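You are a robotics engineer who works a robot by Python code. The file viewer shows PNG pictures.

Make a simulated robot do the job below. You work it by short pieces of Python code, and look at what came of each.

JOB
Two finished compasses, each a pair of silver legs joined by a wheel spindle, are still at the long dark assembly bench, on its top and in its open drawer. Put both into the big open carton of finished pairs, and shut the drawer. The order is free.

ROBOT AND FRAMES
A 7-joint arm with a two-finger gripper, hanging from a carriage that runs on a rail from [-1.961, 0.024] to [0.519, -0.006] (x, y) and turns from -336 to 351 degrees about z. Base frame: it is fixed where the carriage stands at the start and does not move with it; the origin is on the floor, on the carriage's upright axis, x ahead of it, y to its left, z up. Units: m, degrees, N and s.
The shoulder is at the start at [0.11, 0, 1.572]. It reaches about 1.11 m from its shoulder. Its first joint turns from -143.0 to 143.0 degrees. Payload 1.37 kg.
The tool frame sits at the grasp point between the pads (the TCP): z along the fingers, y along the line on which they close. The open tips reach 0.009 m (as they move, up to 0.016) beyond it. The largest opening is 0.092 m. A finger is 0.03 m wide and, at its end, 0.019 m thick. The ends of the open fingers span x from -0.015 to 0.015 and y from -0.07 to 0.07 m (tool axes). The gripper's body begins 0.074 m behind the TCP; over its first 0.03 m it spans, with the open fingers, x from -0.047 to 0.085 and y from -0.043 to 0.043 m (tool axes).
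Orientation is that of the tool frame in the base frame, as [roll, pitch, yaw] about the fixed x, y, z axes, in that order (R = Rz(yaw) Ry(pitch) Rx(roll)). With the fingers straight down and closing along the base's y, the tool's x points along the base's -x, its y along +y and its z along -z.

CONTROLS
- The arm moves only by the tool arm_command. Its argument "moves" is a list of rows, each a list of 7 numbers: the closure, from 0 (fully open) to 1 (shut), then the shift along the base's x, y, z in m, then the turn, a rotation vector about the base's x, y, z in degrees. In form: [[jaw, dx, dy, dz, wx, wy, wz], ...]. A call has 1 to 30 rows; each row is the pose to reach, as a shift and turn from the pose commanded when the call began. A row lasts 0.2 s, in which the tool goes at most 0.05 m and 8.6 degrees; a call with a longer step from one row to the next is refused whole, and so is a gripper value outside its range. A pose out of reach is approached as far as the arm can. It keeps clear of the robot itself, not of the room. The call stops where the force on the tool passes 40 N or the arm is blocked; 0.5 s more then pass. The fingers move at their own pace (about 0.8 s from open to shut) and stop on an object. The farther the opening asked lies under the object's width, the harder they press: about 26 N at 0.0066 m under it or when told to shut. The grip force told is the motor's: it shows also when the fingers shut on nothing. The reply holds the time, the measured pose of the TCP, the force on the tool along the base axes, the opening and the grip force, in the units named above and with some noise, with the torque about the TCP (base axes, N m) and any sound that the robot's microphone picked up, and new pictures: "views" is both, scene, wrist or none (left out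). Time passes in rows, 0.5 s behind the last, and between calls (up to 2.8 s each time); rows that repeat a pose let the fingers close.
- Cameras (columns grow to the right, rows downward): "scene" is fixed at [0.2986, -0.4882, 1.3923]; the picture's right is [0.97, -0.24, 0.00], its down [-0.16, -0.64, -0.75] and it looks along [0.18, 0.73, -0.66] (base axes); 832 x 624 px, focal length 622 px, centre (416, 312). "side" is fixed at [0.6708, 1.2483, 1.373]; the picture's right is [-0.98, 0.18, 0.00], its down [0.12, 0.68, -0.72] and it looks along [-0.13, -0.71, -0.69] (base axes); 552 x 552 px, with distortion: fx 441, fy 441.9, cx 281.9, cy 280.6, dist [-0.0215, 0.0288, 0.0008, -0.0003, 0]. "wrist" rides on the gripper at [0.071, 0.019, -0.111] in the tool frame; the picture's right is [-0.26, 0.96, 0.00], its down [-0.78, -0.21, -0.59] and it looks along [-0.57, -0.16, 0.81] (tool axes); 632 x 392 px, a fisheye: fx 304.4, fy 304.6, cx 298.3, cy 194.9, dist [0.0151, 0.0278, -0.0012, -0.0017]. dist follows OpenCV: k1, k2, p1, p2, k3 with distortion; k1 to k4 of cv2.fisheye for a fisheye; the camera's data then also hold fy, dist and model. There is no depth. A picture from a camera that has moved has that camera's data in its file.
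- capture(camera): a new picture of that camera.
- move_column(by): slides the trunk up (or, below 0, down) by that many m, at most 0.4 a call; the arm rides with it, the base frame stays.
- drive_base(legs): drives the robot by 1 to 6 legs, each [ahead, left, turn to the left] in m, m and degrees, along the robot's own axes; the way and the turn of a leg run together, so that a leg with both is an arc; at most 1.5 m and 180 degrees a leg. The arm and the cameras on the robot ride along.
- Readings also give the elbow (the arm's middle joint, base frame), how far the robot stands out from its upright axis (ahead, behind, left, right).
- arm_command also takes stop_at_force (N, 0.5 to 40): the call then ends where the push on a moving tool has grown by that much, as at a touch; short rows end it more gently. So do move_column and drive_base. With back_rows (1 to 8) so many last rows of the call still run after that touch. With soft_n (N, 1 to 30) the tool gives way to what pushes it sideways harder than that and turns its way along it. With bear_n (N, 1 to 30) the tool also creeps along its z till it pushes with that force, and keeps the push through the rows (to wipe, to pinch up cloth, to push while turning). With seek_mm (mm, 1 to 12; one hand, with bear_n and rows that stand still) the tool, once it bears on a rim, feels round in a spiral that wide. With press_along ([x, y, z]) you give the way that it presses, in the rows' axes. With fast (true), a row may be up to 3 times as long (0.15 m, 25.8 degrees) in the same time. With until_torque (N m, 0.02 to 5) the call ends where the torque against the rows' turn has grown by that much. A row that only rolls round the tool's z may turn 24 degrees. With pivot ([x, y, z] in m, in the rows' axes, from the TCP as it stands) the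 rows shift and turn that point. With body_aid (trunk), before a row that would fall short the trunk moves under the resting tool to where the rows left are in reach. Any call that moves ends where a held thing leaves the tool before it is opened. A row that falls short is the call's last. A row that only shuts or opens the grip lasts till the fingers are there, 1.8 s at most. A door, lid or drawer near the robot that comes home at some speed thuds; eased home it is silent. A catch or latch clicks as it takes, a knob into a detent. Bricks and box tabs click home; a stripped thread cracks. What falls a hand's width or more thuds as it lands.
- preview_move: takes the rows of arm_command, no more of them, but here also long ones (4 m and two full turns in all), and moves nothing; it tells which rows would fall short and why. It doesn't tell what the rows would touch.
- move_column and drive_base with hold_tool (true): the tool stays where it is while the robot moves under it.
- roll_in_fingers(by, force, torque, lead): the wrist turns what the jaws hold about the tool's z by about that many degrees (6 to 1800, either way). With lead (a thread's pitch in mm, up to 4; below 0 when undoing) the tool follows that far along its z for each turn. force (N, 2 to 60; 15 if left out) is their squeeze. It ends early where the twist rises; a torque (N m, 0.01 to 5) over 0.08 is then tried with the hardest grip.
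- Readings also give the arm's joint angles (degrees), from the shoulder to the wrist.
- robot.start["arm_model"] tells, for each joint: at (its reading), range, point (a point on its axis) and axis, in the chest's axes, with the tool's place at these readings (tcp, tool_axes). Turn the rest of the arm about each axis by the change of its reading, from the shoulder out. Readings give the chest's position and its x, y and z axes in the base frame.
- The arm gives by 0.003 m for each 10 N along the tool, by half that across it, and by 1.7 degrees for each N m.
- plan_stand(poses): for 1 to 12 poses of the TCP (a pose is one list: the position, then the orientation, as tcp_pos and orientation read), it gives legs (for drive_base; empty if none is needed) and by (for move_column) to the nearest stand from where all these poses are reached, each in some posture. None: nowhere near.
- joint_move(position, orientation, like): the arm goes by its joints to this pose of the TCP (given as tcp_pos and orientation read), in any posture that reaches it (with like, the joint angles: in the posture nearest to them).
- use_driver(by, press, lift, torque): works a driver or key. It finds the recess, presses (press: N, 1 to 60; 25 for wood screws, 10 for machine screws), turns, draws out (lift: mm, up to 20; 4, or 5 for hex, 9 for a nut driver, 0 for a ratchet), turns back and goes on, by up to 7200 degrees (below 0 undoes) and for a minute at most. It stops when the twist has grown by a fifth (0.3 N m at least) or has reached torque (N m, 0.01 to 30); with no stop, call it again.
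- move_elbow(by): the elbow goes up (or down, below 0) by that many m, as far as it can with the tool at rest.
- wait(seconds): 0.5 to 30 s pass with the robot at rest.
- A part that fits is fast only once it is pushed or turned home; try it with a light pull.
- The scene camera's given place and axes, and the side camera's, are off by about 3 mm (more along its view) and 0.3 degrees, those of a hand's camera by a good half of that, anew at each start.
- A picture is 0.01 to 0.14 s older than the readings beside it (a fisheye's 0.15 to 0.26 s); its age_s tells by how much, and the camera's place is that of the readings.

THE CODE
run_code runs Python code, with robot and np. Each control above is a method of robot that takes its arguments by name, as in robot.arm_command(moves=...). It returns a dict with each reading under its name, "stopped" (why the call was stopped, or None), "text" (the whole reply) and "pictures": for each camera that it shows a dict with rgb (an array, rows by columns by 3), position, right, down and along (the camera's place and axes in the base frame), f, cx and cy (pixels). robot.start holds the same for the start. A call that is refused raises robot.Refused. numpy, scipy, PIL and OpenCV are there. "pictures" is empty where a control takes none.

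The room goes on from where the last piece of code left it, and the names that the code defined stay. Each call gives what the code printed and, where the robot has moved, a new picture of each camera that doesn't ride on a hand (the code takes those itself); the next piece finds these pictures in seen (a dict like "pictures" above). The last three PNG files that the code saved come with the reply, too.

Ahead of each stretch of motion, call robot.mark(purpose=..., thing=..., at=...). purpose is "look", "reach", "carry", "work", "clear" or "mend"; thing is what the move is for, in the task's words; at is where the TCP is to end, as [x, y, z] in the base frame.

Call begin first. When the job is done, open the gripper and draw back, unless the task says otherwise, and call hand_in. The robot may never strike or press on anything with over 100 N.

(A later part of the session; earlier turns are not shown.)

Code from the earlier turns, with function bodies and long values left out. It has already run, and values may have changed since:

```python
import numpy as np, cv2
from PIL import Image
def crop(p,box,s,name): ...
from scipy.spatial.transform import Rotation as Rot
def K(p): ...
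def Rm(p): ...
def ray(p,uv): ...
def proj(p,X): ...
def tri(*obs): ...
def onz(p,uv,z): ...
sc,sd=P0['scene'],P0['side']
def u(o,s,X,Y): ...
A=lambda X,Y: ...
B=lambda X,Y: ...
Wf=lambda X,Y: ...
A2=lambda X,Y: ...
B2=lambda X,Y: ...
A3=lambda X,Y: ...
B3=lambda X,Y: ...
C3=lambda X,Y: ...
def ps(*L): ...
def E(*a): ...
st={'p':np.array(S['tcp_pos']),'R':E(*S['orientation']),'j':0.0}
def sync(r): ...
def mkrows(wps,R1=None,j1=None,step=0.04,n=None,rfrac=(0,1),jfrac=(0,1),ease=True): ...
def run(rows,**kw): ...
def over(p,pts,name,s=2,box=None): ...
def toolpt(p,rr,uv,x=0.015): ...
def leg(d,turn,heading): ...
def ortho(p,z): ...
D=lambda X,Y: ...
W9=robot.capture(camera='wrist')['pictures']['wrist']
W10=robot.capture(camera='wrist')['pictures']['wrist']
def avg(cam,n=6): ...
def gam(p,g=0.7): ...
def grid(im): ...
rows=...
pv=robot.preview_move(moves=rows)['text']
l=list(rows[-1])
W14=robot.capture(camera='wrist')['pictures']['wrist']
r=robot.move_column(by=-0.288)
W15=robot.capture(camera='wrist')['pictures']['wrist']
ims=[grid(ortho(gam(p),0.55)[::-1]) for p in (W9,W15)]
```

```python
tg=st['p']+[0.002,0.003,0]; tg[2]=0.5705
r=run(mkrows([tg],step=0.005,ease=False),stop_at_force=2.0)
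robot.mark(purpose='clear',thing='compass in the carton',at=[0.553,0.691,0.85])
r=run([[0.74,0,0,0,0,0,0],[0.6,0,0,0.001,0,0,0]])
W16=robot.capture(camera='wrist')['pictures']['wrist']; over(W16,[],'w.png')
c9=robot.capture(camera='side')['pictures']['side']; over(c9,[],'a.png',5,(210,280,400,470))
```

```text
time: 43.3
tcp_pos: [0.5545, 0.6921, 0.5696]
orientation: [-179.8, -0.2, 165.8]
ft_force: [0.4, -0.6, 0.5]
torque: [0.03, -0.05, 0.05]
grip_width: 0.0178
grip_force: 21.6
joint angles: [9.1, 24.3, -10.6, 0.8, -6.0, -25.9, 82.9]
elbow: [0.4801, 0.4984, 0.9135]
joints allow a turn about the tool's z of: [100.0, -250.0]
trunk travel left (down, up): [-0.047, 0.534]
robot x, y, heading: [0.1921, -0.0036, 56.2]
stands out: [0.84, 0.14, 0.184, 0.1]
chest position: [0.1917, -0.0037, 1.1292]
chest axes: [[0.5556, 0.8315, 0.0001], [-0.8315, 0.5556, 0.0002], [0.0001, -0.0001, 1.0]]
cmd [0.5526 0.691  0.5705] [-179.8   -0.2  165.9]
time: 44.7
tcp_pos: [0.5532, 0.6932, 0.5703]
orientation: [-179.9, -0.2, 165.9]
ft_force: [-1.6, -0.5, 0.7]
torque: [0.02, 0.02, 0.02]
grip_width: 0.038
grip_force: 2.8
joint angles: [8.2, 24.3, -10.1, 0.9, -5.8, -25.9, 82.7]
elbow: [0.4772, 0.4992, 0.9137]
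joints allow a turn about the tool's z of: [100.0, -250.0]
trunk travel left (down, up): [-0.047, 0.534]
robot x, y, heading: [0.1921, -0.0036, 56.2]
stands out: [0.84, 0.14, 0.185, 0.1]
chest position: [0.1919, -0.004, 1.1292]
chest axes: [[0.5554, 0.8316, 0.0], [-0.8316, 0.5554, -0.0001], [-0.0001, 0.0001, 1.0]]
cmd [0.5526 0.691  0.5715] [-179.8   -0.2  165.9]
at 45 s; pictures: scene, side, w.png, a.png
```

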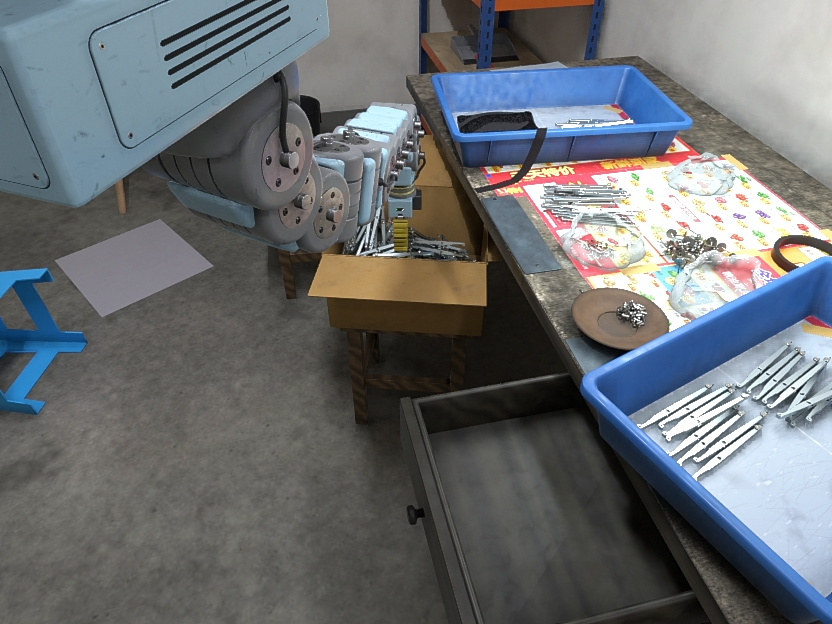

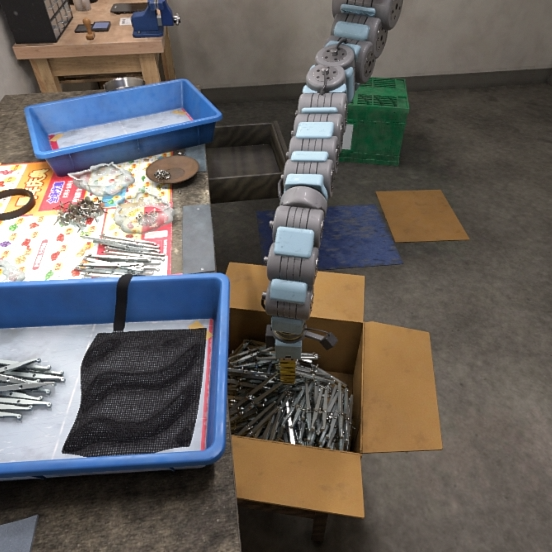

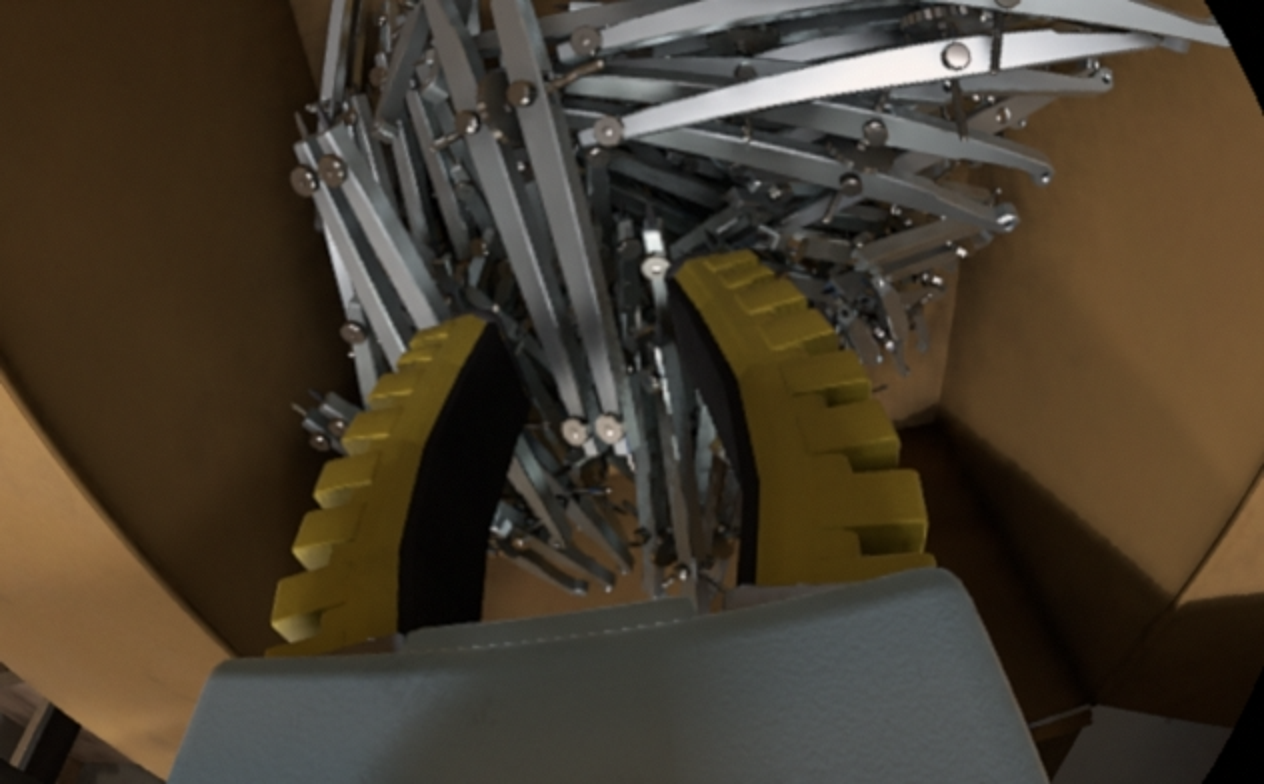

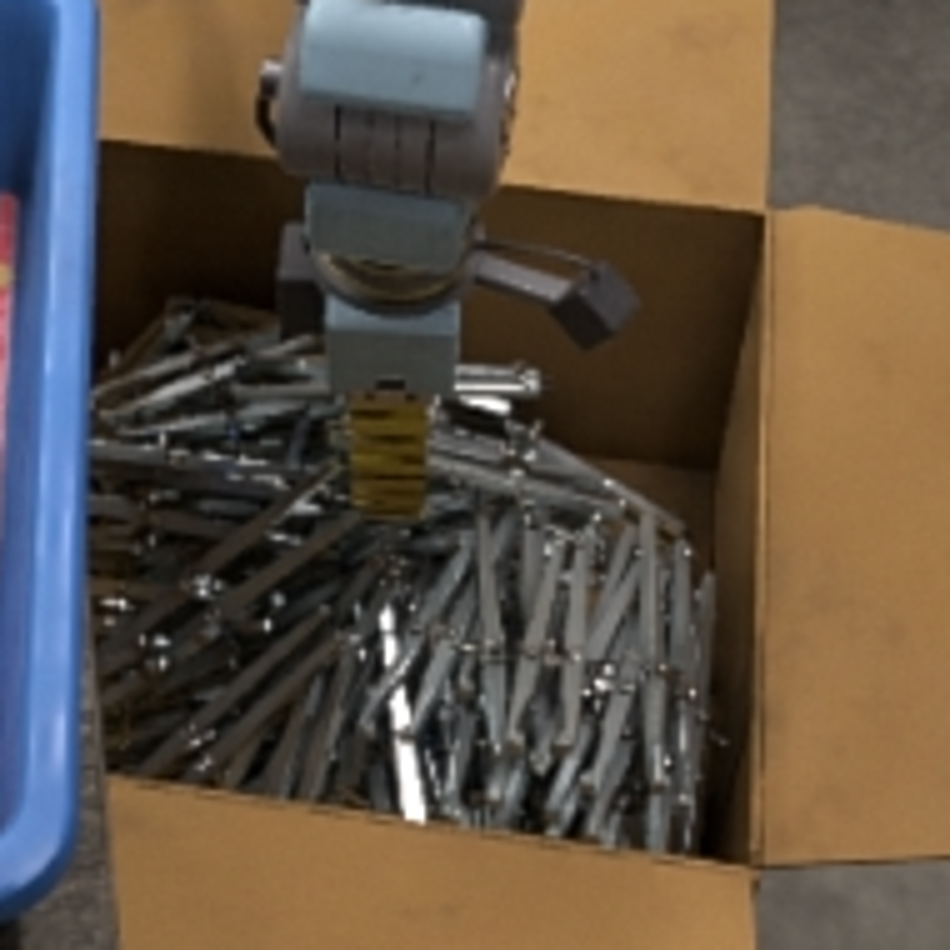

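```python
def onx(p,uv,x):
    o,d=ray(p,uv);return o+d*(x-o[0])/d[0]
print('knob base',onx(sc,A2(203,315),0.4165),'head',[onz(sc,A2(125,328),z) for z in (0.645,0.655,0.665)])
print('front bottom',tri((sc,C3(60,262)),(sd,B2(855,800))))
rr=st['r']; hd=np.radians(56.2); shp=np.array(rr['chest position'])+[0.11*np.cos(hd),0.11*np.sin(hd),0.085]; print(shp)
def Rpush(th,az):
    t=np.radians(th); M=np.array([[0,1,0],[np.cos(t),0,np.sin(t)],[np.sin(t),0,-np.cos(t)]]).T
    return Rot.from_euler('z',az,degrees=True)*Rot.from_matrix(M)
def row(p,R,j=0.6): return [j,*map(float,np.array(p)-st['p']),*map(float,(R*st['R'].inv()).as_rotvec(degrees=True))]
az=58; ee=np.array([np.cos(np.radians(az)),np.sin(np.radians(az)),0])
for h in (0.15,0.22,0.3):
  for th in (50,65,80):
    for rs_ in (0.32,0.40,0.48):
        P=lambda r_,z: shp*[1,1,0]+ee*r_+[0,0,z-h]
        R=Rpush(th,az)
        tx=robot.preview_move(moves=[row(P(rs_,0.72),R),row(P(rs_+0.02,0.64),R)]+[row(P(rs_+0.02+0.1*k,0.64),R) for k in (1,2,3,3.4)])['text']
        print(h,th,rs_,tx[:130])
```

```text
knob base [ 0.4165 -0.048   0.635 ] head [array([ 0.3973, -0.0528,  0.645 ]), array([ 0.396 , -0.0586,  0.655 ]), array([ 0.3947, -0.0645,  0.665 ])]
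front bottom (array([0.4195, 0.1052, 0.604 ]), [0.0024, 0.0024])
[0.2531 0.0874 1.2142]
0.15 50 0.32 would fall short: row 1 (row 1: joint 4 at its end (1 is at the shoulder); short by 0.042 m and 6.0 degrees; another posture of th
0.15 50 0.4 every row is in reach
0.15 50 0.48 would fall short: row 5, 6 (row 5: the arm can't take that pose from this posture; short by 0.018 m and 0.0 degrees; no clear post
0.15 65 0.32 every row is in reach
0.15 65 0.4 every row is in reach
0.15 65 0.48 would fall short: row 5, 6 (row 5: the arm is stretched; short by 0.028 m and 0.0 degrees; no clear posture reaches the last pose 
0.15 80 0.32 every row is in reach
0.15 80 0.4 would fall short: row 6 (row 6: the arm is stretched; short by 0.031 m and 0.0 degrees; no clear posture reaches the last pose fro
0.15 80 0.48 would fall short: row 5, 6 (row 5: the arm is stretched; short by 0.071 m and 0.0 degrees; no clear posture reaches the last pose 
0.22 50 0.32 every row is in reach
0.22 50 0.4 would fall short: row 6 (row 6: the arm is stretched; short by 0.037 m and 0.0 degrees; no clear posture reaches the last pose fro
0.22 50 0.48 would fall short: row 5, 6 (row 5: the arm is stretched; short by 0.076 m and 0.0 degrees; no clear posture reaches the last pose 
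0.22 65 0.32 every row is in reach
0.22 65 0.4 would fall short: row 5, 6 (row 5: the arm is stretched; short by 0.02 m and 0.0 degrees; no clear posture reaches the last pose f
0.22 65 0.48 would fall short: row 5, 6 (row 5: the arm is stretched; short by 0.101 m and 0.0 degrees; no clear posture reaches the last pose 
0.22 80 0.32 would fall short: row 5, 6 (row 5: the arm is stretched; short by 0.007 m and 0.0 degrees; no clear posture reaches the last pose 
0.22 80 0.4 would fall short: row 5, 6 (row 5: the arm is stretched; short by 0.086 m and 0.0 degrees; no clear posture reaches the last pose 
0.22 80 0.48 would fall short: row 4, 5, 6 (row 4: the arm is stretched; short by 0.066 m and 0.0 degrees; no clear posture reaches the last po
0.3 50 0.32 would fall short: row 5, 6 (row 5: the arm is stretched; short by 0.009 m and 0.0 degrees; no clear posture reaches the last pose 
0.3 50 0.4 would fall short: row 5, 6 (row 5: the arm is stretched; short by 0.084 m and 0.0 degrees; no clear posture reaches the last pose 
0.3 50 0.48 would fall short: row 4, 5, 6 (row 4: the arm is stretched; short by 0.071 m and 0.0 degrees; no clear posture reaches the last po
0.3 65 0.32 would fall short: row 5, 6 (row 5: the arm is stretched; short by 0.057 m and 0.0 degrees; no clear posture reaches the last pose 
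0.3 65 0.4 would fall short: row 4, 5, 6 (row 4: the arm is stretched; short by 0.033 m and 0.0 degrees; no clear posture reaches the last po
0.3 65 0.48 would fall short: row 3, 4, 5, 6 (row 3: the arm is stretched; short by 0.022 m and 0.0 degrees; no clear posture reaches the last
0.3 80 0.32 would fall short: row 4, 5, 6 (row 4: the arm is stretched; short by 0.079 m and 0.0 degrees; no clear posture reaches the last po
0.3 80 0.4 would fall short: row 3, 4, 5, 6 (row 3: the arm is stretched; short by 0.065 m and 0.0 degrees; no clear posture reaches the last
0.3 80 0.48 would fall short: row 2, 3, 4, 5, 6 (row 2: the arm is stretched; short by 0.017 m and 0.0 degrees; no clear posture reaches the l
at 45 s; pictures: scene, side
```

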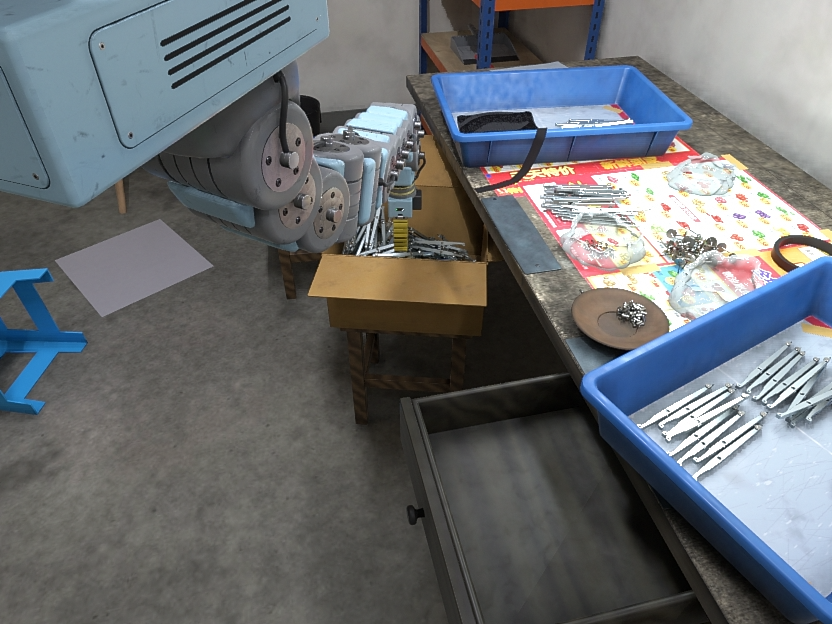

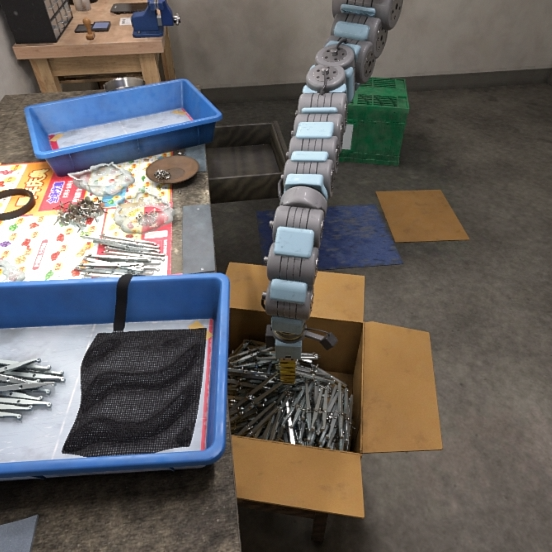

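```python
robot.mark(purpose='clear',thing='compass in the carton',at=[0.553,0.692,0.735])
r=robot.move_column(by=0.165); print(r['text']); sync(r)
W17=robot.capture(camera='wrist')['pictures']['wrist']; over(W17,[],'w.png')
shp=np.array(r['chest position'])+[0.11*np.cos(hd),0.11*np.sin(hd),0.085]
Rz=Rot.from_euler('z',56.2,degrees=True)
P=lambda x,y,z: shp*[1,1,0]+Rz.apply([x,y,z])
R=Rpush(65,56.2-1)
rows=mkrows([P(0.38,-0.04,0.76)],R,0.93,step=0.04,jfrac=(0.2,0.9))
print(len(rows),P(0.38,-0.04,0.76))
for yy in (0,-0.06,-0.11):
    print(robot.preview_move(moves=rows+[row(P(0.39,yy,0.64),R)]+[row(P(x,yy,0.64),R) for x in (0.5,0.6,0.7,0.73,0.75)])['text'])
```

```text
time: 47.2
tcp_pos: [0.5532, 0.6928, 0.7361]
orientation: [-179.8, -0.2, 165.9]
ft_force: [0.5, -0.4, -0.2]
torque: [-0.03, 0.01, 0.04]
grip_width: 0.038
grip_force: 2.8
joint angles: [8.1, 24.4, -10.0, 0.8, -5.7, -25.9, 82.7]
elbow: [0.4777, 0.4993, 1.0801]
trunk travel left (down, up): [-0.212, 0.369]
robot x, y, heading: [0.1921, -0.0036, 56.2]
stands out: [0.841, 0.14, 0.185, 0.1]
chest position: [0.1928, -0.0037, 1.2939]
chest axes: [[0.5554, 0.8316, 0.0001], [-0.8316, 0.5554, 0.0001], [0.0, -0.0001, 1.0]]
11 [0.4986 0.3812 0.76  ]
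would fall short: row 4, 5, 6, 7, 8, 9, 10, 11, 12, 13, 14, 15, 16, 17 (row 4: joint 2, 3, 4 at its end (1 is at the shoulder); short by 0.029 m and 6.0 degrees; another posture of the arm reaches the last pose; with body_aid the robot looks for a place from which the rows are in reach)
would fall short: row 4, 5, 6, 7, 8, 9, 10, 11, 12, 13, 14, 15, 16, 17 (row 4: joint 2, 3, 4 at its end (1 is at the shoulder); short by 0.029 m and 6.0 degrees; another posture of the arm reaches the last pose; with body_aid the robot looks for a place from which the rows are in reach)
would fall short: row 4, 5, 6, 7, 8, 9, 10, 11, 12, 13, 14, 15, 16, 17 (row 4: joint 2, 3, 4 at its end (1 is at the shoulder); short by 0.029 m and 6.0 degrees; the last pose is in reach with the trunk moved by -0.05 m; with body_aid the robot looks for a place from which the rows are in reach)
at 47 s; pictures: scene, side, w.png
```

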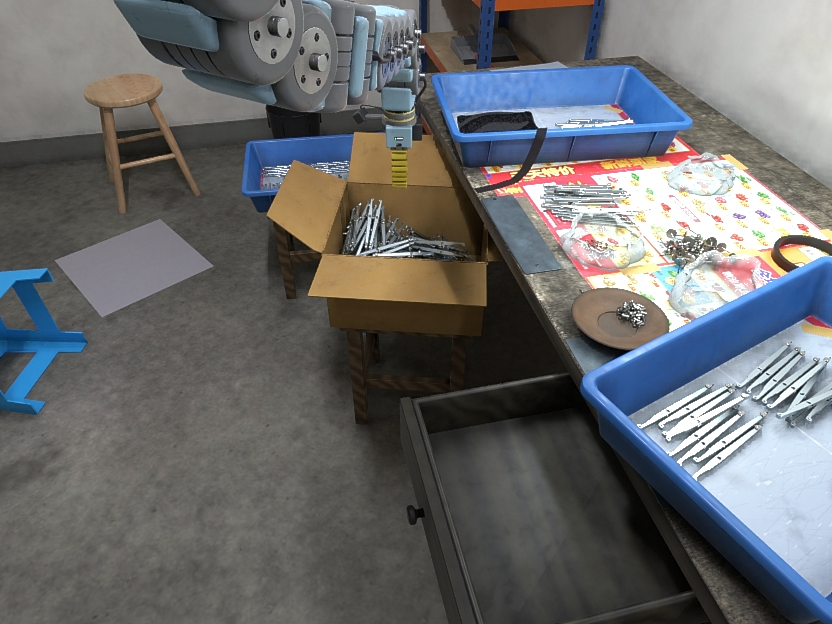

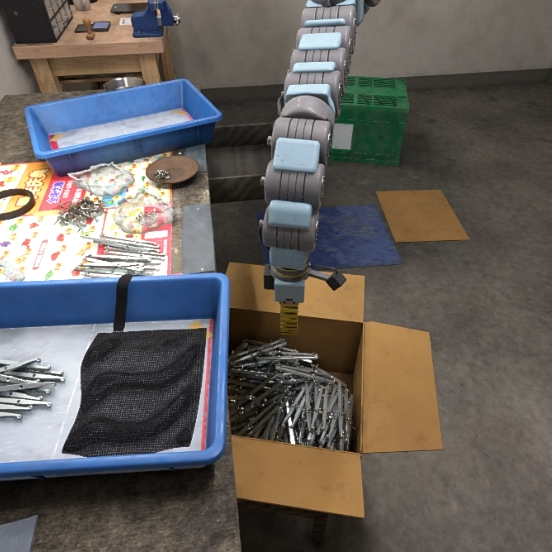

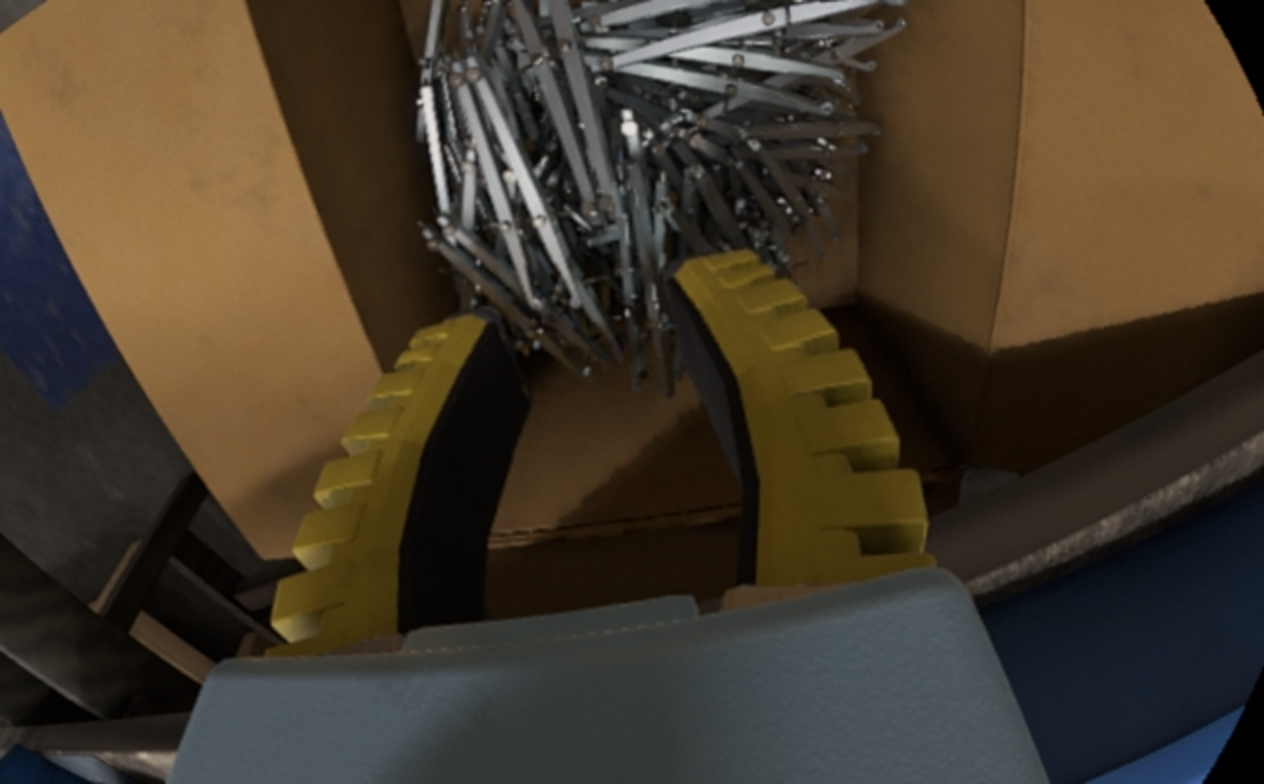

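```python
for (x,y,z) in [(0.40,0.01,0.735),(0.40,0.01,0.76),(0.40,-0.04,0.735),(0.40,0.06,0.76),(0.42,0.01,0.72)]:
  for rf in [(0,1),(0.15,1),(0,0.8)]:
    rows=mkrows([P(x,y,z)],R,0.93,step=0.04,jfrac=(0.2,0.9),rfrac=rf)
    print(x,y,z,rf,len(rows),robot.preview_move(moves=rows+[row(P(0.39,-0.06,0.64),R)]+[row(P(x_,-0.06,0.64),R) for x_ in (0.5,0.6,0.7,0.73)])['text'][:110])
for w_ in [(0.655,0.08,0.715),(0.64,0.07,0.70),(0.67,0.08,0.715)]:
    rows=mkrows([P(*w_),P(0.39,-0.03,0.76)],R,0.93,step=0.04,jfrac=(0.2,0.9))
    print(w_,len(rows),robot.preview_move(moves=rows+[row(P(0.39,-0.06,0.64),R)]+[row(P(x_,-0.06,0.64),R) for x_ in (0.5,0.6,0.7,0.73)])['text'][:110])
```

```text
0.4 0.01 0.735 (0, 1) 11 would fall short: row 4, 5, 6, 7, 8, 9, 10, 11, 12, 13, 14, 15, 16 (row 4: joint 3, 4 at its end (1 is at the 
0.4 0.01 0.735 (0.15, 1) 13 would fall short: row 5, 6, 7, 8, 9, 10, 11, 12, 13, 14, 15, 16, 17, 18 (row 5: joint 2, 3, 4 at its end (1 is
0.4 0.01 0.735 (0, 0.8) 14 every row is in reach
0.4 0.01 0.76 (0, 1) 11 would fall short: row 4, 5, 6, 7, 8, 9, 10, 11, 12, 13, 14, 15, 16 (row 4: joint 2, 3, 4 at its end (1 is at t
0.4 0.01 0.76 (0.15, 1) 13 would fall short: row 5, 6, 7, 8, 9, 10, 11, 12, 13, 14, 15, 16, 17, 18 (row 5: joint 2, 3, 4 at its end (1 is
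0.4 0.01 0.76 (0, 0.8) 14 would fall short: row 5, 6, 7, 8, 9, 10, 11, 12, 13, 14, 15, 16, 17, 18, 19 (row 5: joint 2, 3, 4 at its end (
0.4 -0.04 0.735 (0, 1) 11 would fall short: row 4, 5, 6, 7, 8, 9, 10, 11, 12, 13, 14, 15, 16 (row 4: joint 3, 4 at its end (1 is at the 
0.4 -0.04 0.735 (0.15, 1) 13 would fall short: row 5, 6, 7, 8, 9, 10, 11, 12, 13, 14, 15, 16, 17, 18 (row 5: joint 2, 3, 4 at its end (1 is
0.4 -0.04 0.735 (0, 0.8) 14 would fall short: row 5, 6, 7, 8, 9, 10, 11, 12, 13, 14, 15, 16, 17, 18, 19 (row 5: joint 3, 4 at its end (1 i
0.4 0.06 0.76 (0, 1) 11 would fall short: row 4, 5, 6, 7, 8, 9, 10, 11, 12, 13, 14, 15, 16 (row 4: joint 2, 3, 4 at its end (1 is at t
0.4 0.06 0.76 (0.15, 1) 13 would fall short: row 5, 6, 7, 8, 9, 10, 11, 12, 13, 14, 15, 16, 17, 18 (row 5: joint 2, 3, 4 at its end (1 is
0.4 0.06 0.76 (0, 0.8) 14 would fall short: row 4, 5, 6, 7, 8, 9, 10, 11, 12, 13, 14, 15, 16, 17, 18, 19 (row 4: joint 3 at its end (1 i
0.42 0.01 0.72 (0, 1) 11 would fall short: row 4, 5, 6, 7, 8, 9, 10, 11, 12, 13, 14, 15, 16 (row 4: joint 3, 4 at its end (1 is at the 
0.42 0.01 0.72 (0.15, 1) 13 would fall short: row 5, 6, 7, 8, 9, 10, 11, 12, 13, 14, 15, 16, 17, 18 (row 5: joint 3, 4 at its end (1 is at
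0.42 0.01 0.72 (0, 0.8) 14 would fall short: row 5, 6, 7, 8, 9, 10, 11, 12, 13, 14, 15, 16, 17, 18, 19 (row 5: joint 3, 4 at its end (1 i
(0.655, 0.08, 0.715) 11 would fall short: row 4, 5, 6, 7, 8, 9, 10, 11, 12, 13, 14, 15, 16 (row 4: joint 3, 4 at its end (1 is at the 
(0.64, 0.07, 0.7) 11 would fall short: row 4, 5, 6, 7, 8, 9, 10, 11, 12, 13, 14, 15, 16 (row 4: joint 3, 4 at its end (1 is at the 
(0.67, 0.08, 0.715) 11 would fall short: row 4, 5, 6, 7, 8, 9, 10, 11, 12, 13, 14, 15, 16 (row 4: joint 3, 4 at its end (1 is at the
at 47 s; pictures: scene, side
```

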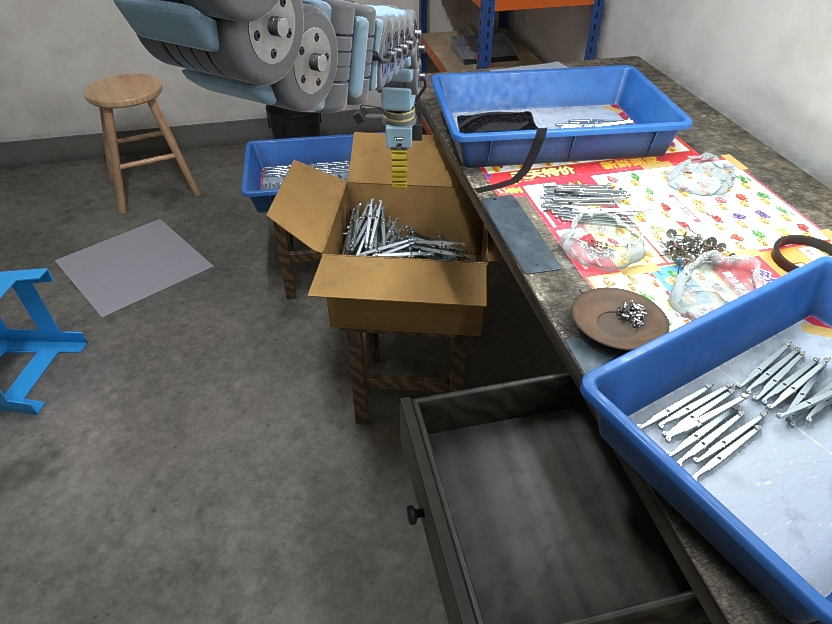

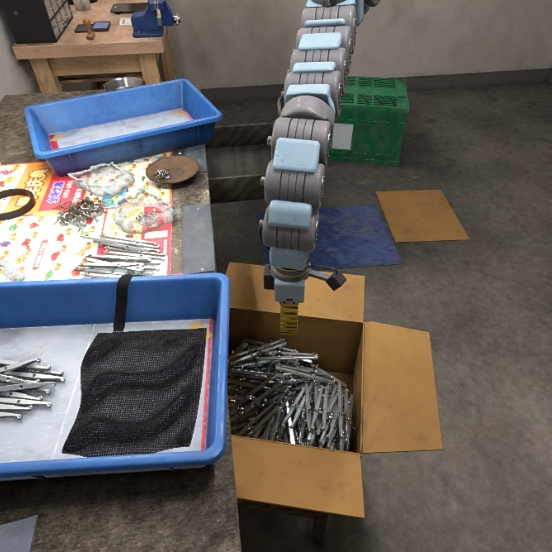

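```python
def path2(end,n=14,nr=9,p=1.6,dip=0.0):
    rv=(R*st['R'].inv()).as_rotvec(degrees=True); out=[]
    for i in range(1,n+1):
        t=i/n; s=(t**p); s=s*s*(3-2*s)*0.5+0.5*s
        d=(end-st['p'])*s; d[2]-=dip*np.sin(np.pi*t**0.7)
        out.append([float(0.6+0.33*t),*map(float,d),*map(float,rv*min(1,i/nr))])
    return out
for (x,y,z) in [(0.39,-0.03,0.76),(0.40,0.01,0.75)]:
  for p in (1.0,1.4,1.8):
    for dip in (0,0.025,0.05):
      rows=path2(P(x,y,z),p=p,dip=dip)
      print(x,y,z,p,dip,robot.preview_move(moves=rows+[row(P(0.39,-0.06,0.64),R)]+[row(P(x_,-0.06,0.64),R) for x_ in (0.5,0.6,0.7,0.73)])['text'][:90])
```

```text
0.39 -0.03 0.76 1.0 0 would fall short: row 4, 5, 6, 7, 8, 9, 10, 11, 12, 13, 14, 15, 16, 17, 18, 19 (row 4: joi
0.39 -0.03 0.76 1.0 0.025 would fall short: row 4, 5, 6, 7, 8, 9, 10, 11, 12, 13, 14, 15, 16, 17, 18, 19 (row 4: joi
0.39 -0.03 0.76 1.0 0.05 would fall short: row 4, 5, 6, 7, 8, 9, 10, 11, 12, 13, 14, 15, 16, 17, 18, 19 (row 4: joi
0.39 -0.03 0.76 1.4 0 would fall short: row 4, 5, 6, 7, 8, 9, 10, 11, 12, 13, 14, 15, 16, 17, 18, 19 (row 4: joi
0.39 -0.03 0.76 1.4 0.025 would fall short: row 5, 6, 7, 8, 9, 10, 11, 12, 13, 14, 15, 16, 17, 18, 19 (row 5: joint 
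0.39 -0.03 0.76 1.4 0.05 would fall short: row 5, 6, 7, 8, 9, 10, 11, 12, 13, 14, 15, 16, 17, 18 (row 5: joint 3 at
0.39 -0.03 0.76 1.8 0 would fall short: row 5, 6, 7, 8, 9, 10, 11, 12, 13, 14, 15, 16, 17, 18, 19 (row 5: joint 
0.39 -0.03 0.76 1.8 0.025 would fall short: row 5, 6, 7, 8, 9, 10, 11, 12, 13, 14, 15, 16, 17, 18, 19 (row 5: joint 
0.39 -0.03 0.76 1.8 0.05 would fall short: row 5, 6, 7, 8, 9, 10, 11, 12, 13, 14, 15, 16, 17, 18 (row 5: joint 3, 7
0.4 0.01 0.75 1.0 0 would fall short: row 4, 5, 6, 7, 8, 9, 10, 11, 12, 13, 14, 15, 16, 17, 18, 19 (row 4: joi
0.4 0.01 0.75 1.0 0.025 would fall short: row 4, 5, 6, 7, 8, 9, 10, 11, 12, 13, 14, 15, 16, 17, 18, 19 (row 4: joi
0.4 0.01 0.75 1.0 0.05 would fall short: row 4, 5, 6, 7, 8, 9, 10, 11, 12, 13, 14, 15, 16, 17, 18, 19 (row 4: joi
0.4 0.01 0.75 1.4 0 would fall short: row 4, 5, 6, 7, 8, 9, 10, 11, 12, 13, 14, 15, 16, 17, 18, 19 (row 4: joi
0.4 0.01 0.75 1.4 0.025 would fall short: row 5, 6, 7, 8, 9, 10, 11, 12, 13, 14, 15, 16, 17, 18, 19 (row 5: joint 
0.4 0.01 0.75 1.4 0.05 would fall short: row 5, 6, 7, 8, 9, 10, 11, 12, 13, 14, 15, 16, 17, 18 (row 5: joint 3 at
0.4 0.01 0.75 1.8 0 would fall short: row 5, 6, 7, 8, 9, 10, 11, 12, 13, 14, 15, 16, 17, 18, 19 (row 5: joint 
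0.4 0.01 0.75 1.8 0.025 would fall short: row 5, 6, 7, 8, 9, 10, 11, 12, 13, 14, 15, 16, 17, 18, 19 (row 5: joint 
0.4 0.01 0.75 1.8 0.05 would fall short: row 5, 6, 7, 8, 9, 10, 11, 12, 13, 14, 15, 16, 17, 18 (row 5: joint 3, 7
at 47 s; pictures: scene, side
```

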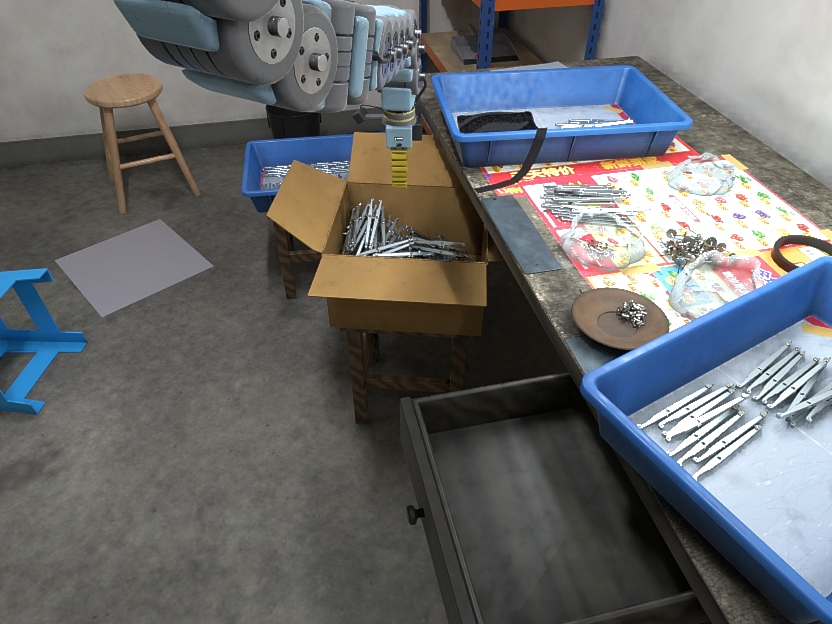

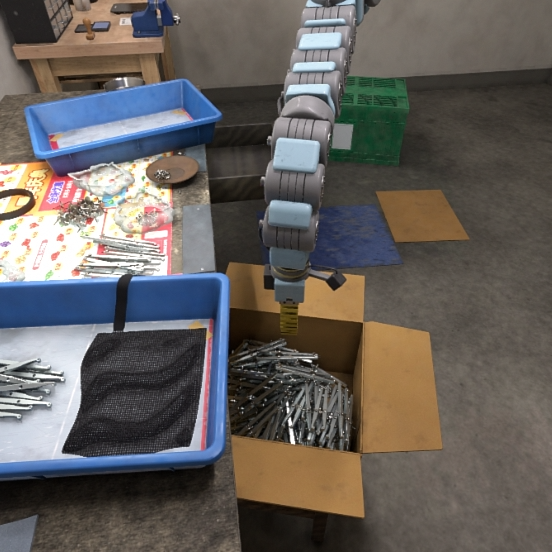

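```python
robot.mark(purpose='reach',thing='drawer front',at=[0.39,-0.10,0.645])
r=robot.move_elbow(by=-0.06); print(r['text']); sync(r)
for (x,y,z) in [(0.38,-0.04,0.76),(0.40,0.01,0.76),(0.40,-0.04,0.735),(0.38,-0.08,0.76)]:
  for rf in [(0,1),(0,0.8)]:
    rows=mkrows([P(x,y,z)],R,0.93,step=0.04,jfrac=(0.2,0.9),rfrac=rf)
    print(x,y,z,rf,len(rows),robot.preview_move(moves=rows+[row(P(0.39,-0.1,0.64),R)]+[row(P(x_,-0.1,0.64),R) for x_ in (0.5,0.6,0.7,0.73)])['text'][:110])
```

```text
time: 48.1
tcp_pos: [0.5543, 0.6928, 0.7359]
orientation: [-179.8, -0.3, 165.8]
ft_force: [-0.7, -0.4, -0.4]
torque: [-0.01, 0.0, -0.01]
grip_width: 0.038
grip_force: 2.3
joint angles: [0.6, 21.9, -5.1, 5.2, -3.9, -29.0, 79.4]
elbow: [0.4634, 0.493, 1.0489]
out of reach, approached as far as the arm can: row 1
trunk travel left (down, up): [-0.212, 0.369]
robot x, y, heading: [0.1921, -0.0036, 56.1]
stands out: [0.84, 0.14, 0.184, 0.1]
chest position: [0.1927, -0.0037, 1.294]
chest axes: [[0.5556, 0.8314, 0.0], [-0.8314, 0.5556, 0.0002], [0.0002, -0.0001, 1.0]]
0.38 -0.04 0.76 (0, 1) 11 every row is in reach
0.38 -0.04 0.76 (0, 0.8) 14 every row is in reach
0.4 0.01 0.76 (0, 1) 11 every row is in reach
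0.4 0.01 0.76 (0, 0.8) 14 every row is in reach
0.4 -0.04 0.735 (0, 1) 11 every row is in reach
0.4 -0.04 0.735 (0, 0.8) 14 every row is in reach
0.38 -0.08 0.76 (0, 1) 11 every row is in reach
0.38 -0.08 0.76 (0, 0.8) 14 every row is in reach
at 48 s; pictures: scene, side
```

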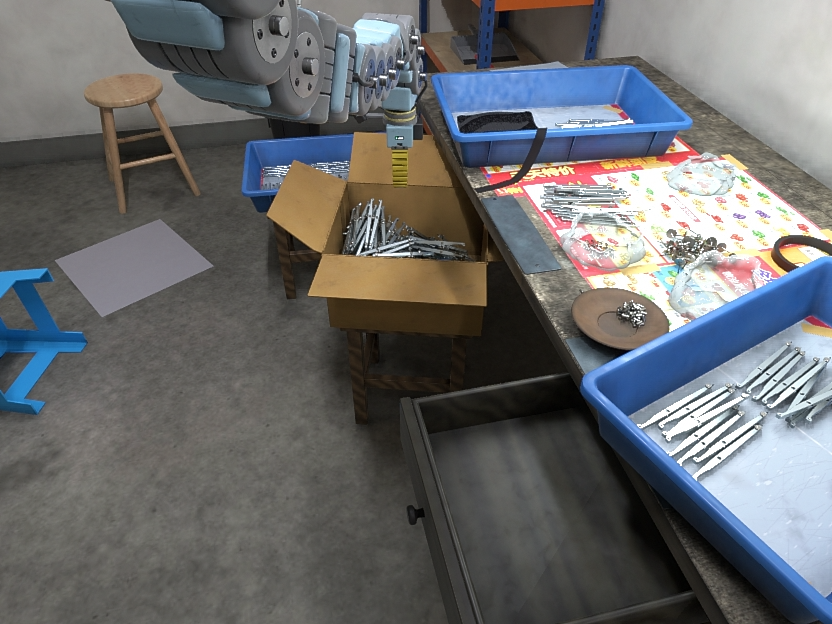

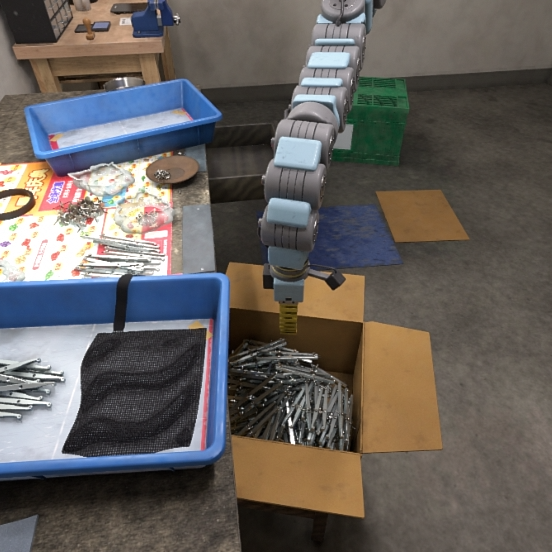

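```python
rows=mkrows([P(0.38,-0.05,0.76)],R,1.0,step=0.04,jfrac=(0.2,0.8))
assert robot.preview_move(moves=rows)['text'].startswith('every')
r=run(rows)
assert not r['stopped'] and r['elbow'][2]>0.80 and np.linalg.norm(np.array(r['tcp_pos'])-st['p'])<0.02
L=leg(-0.335,-56.1,56.1); print(L)
r=robot.drive_base(legs=[L]); print(r['text']); sync(r)
W18=robot.capture(camera='wrist')['pictures']['wrist']; over(W18,[[0.397,-0.053,0.645]],'w.png')
```

```text
time: 51.3
tcp_pos: [0.508, 0.3739, 0.7602]
orientation: [115.3, 0.1, 145.2]
ft_force: [0.1, 0.2, -0.2]
torque: [0.02, 0.02, 0.02]
grip_width: 0.0001
grip_force: 16.8
joint angles: [22.4, -12.2, -3.0, 34.1, 30.2, -14.3, 51.2]
elbow: [0.1856, 0.0632, 0.8481]
joints allow a turn about the tool's z of: [180.0, -340.0]
trunk travel left (down, up): [-0.212, 0.369]
robot x, y, heading: [0.1921, -0.0036, 56.2]
stands out: [0.508, 0.14, 0.153, 0.114]
chest position: [0.1927, -0.0039, 1.2937]
chest axes: [[0.5554, 0.8316, -0.0001], [-0.8316, 0.5554, 0.0], [0.0001, 0.0001, 1.0]]
cmd [0.5069 0.3757 0.76  ] [115.    0.  145.2]
[-0.3058143444308557, 0.16772859191319048, -56.1]
time: 54.1
tcp_pos: [0.3531, -0.0565, 0.7604]
orientation: [115.3, 0.0, 88.5]
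ft_force: [-1.0, -0.5, 0.2]
torque: [0.01, -0.04, 0.04]
grip_width: 0.0001
grip_force: 16.9
joint angles: [22.5, -12.1, -2.9, 34.1, 30.3, -14.4, 51.2]
elbow: [-0.0832, 0.0444, 0.8489]
trunk travel left (down, up): [-0.212, 0.369]
robot x, y, heading: [-0.1335, 0.0023, -0.6]
stands out: [0.508, 0.14, 0.153, 0.114]
chest position: [-0.1381, 0.0019, 1.294]
chest axes: [[0.9999, -0.0106, -0.0005], [0.0106, 0.9999, 0.0], [0.0005, 0.0, 1.0]]
at 54 s; pictures: scene, side, w.png
```

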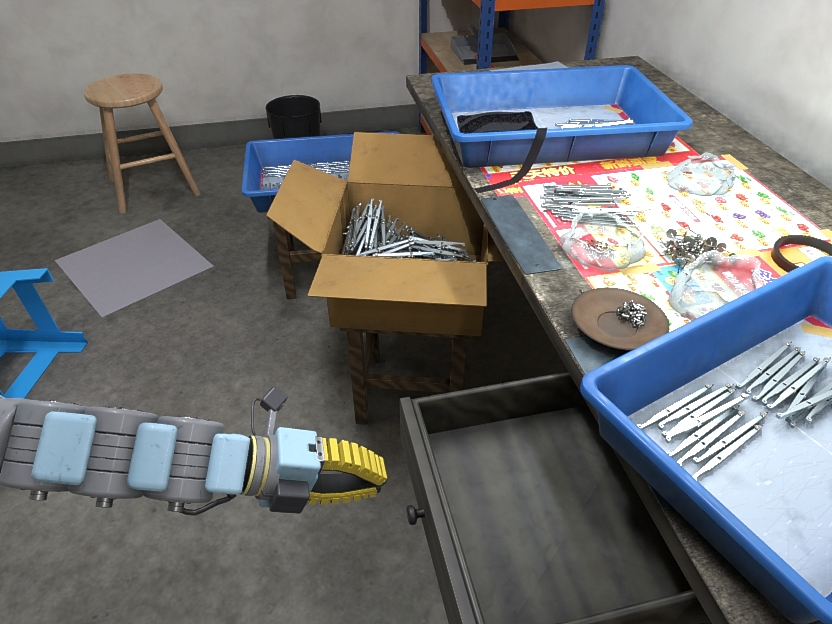

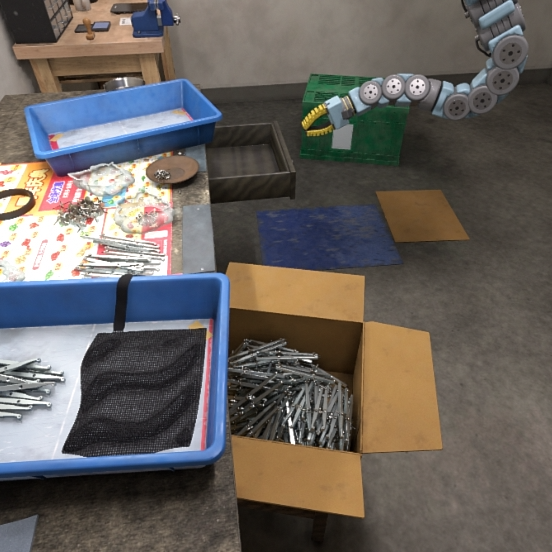

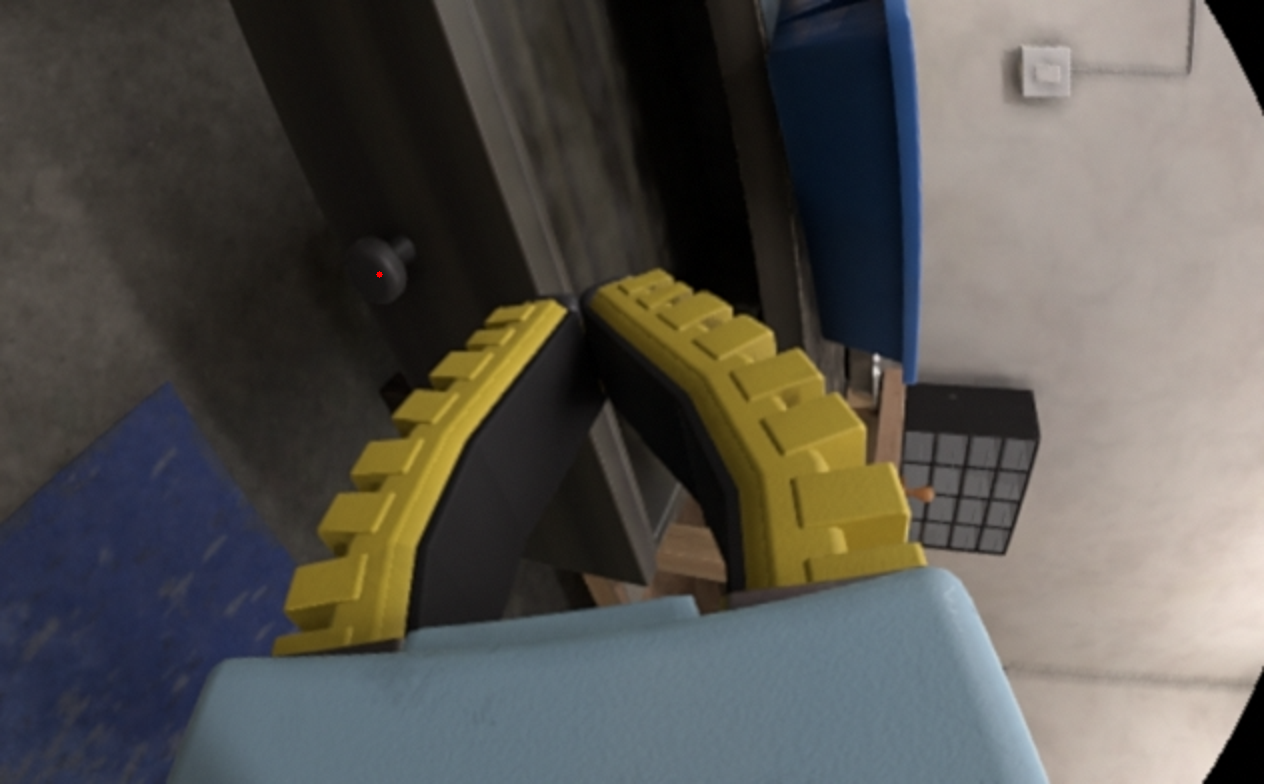

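```python
print(onz(W18,Wf(648,585),0.697), tri((W18,Wf(378,270)),(sc,A2(125,328))))
rows=mkrows([[0.36,-0.088,0.675],[0.39,-0.099,0.645]],step=0.035)
l=rows[-1]
for k in range(1,7): rows.append([1.0,l[1]+0.005*k,l[2]-0.00006*k,l[3],0,0,0])
print(robot.preview_move(moves=rows+[[1.0,x-st['p'][0],l[2],l[3],0,0,0] for x in (0.5,0.6,0.66,0.69,0.71)])['text'])
assert robot.preview_move(moves=rows)['text'].startswith('every')
robot.mark(purpose='reach',thing='drawer front',at=[0.42,-0.099,0.645])
r=run(rows)
W19=robot.capture(camera='wrist')['pictures']['wrist']; over(W19,[],'w.png')
```

```text
[ 0.4154 -0.2633  0.697 ] (array([ 0.3978, -0.0519,  0.6439]), [0.0004, 0.0004])
every row is in reach
time: 56.7
tcp_pos: [0.4186, -0.0976, 0.6433]
orientation: [115.5, 0.1, 88.3]
ft_force: [-2.6, 0.9, -1.3]
torque: [-0.05, -0.02, 0.05]
grip_width: 0.0001
grip_force: 17.1
joint angles: [14.7, -6.0, 5.3, 24.2, 47.9, -6.1, 48.3]
elbow: [-0.023, -0.0469, 0.8033]
joints allow a turn about the tool's z of: [230.0, -360.0]
trunk travel left (down, up): [-0.212, 0.369]
robot x, y, heading: [-0.1331, 0.0022, -0.6]
stands out: [0.575, 0.14, 0.11, 0.155]
chest position: [-0.1376, 0.002, 1.294]
chest axes: [[1.0, -0.0096, -0.0004], [0.0096, 1.0, 0.0001], [0.0004, -0.0001, 1.0]]
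cmd [ 0.42   -0.0994  0.645 ] [115.3   0.   88.5]
at 57 s; pictures: scene, side, w.png
```

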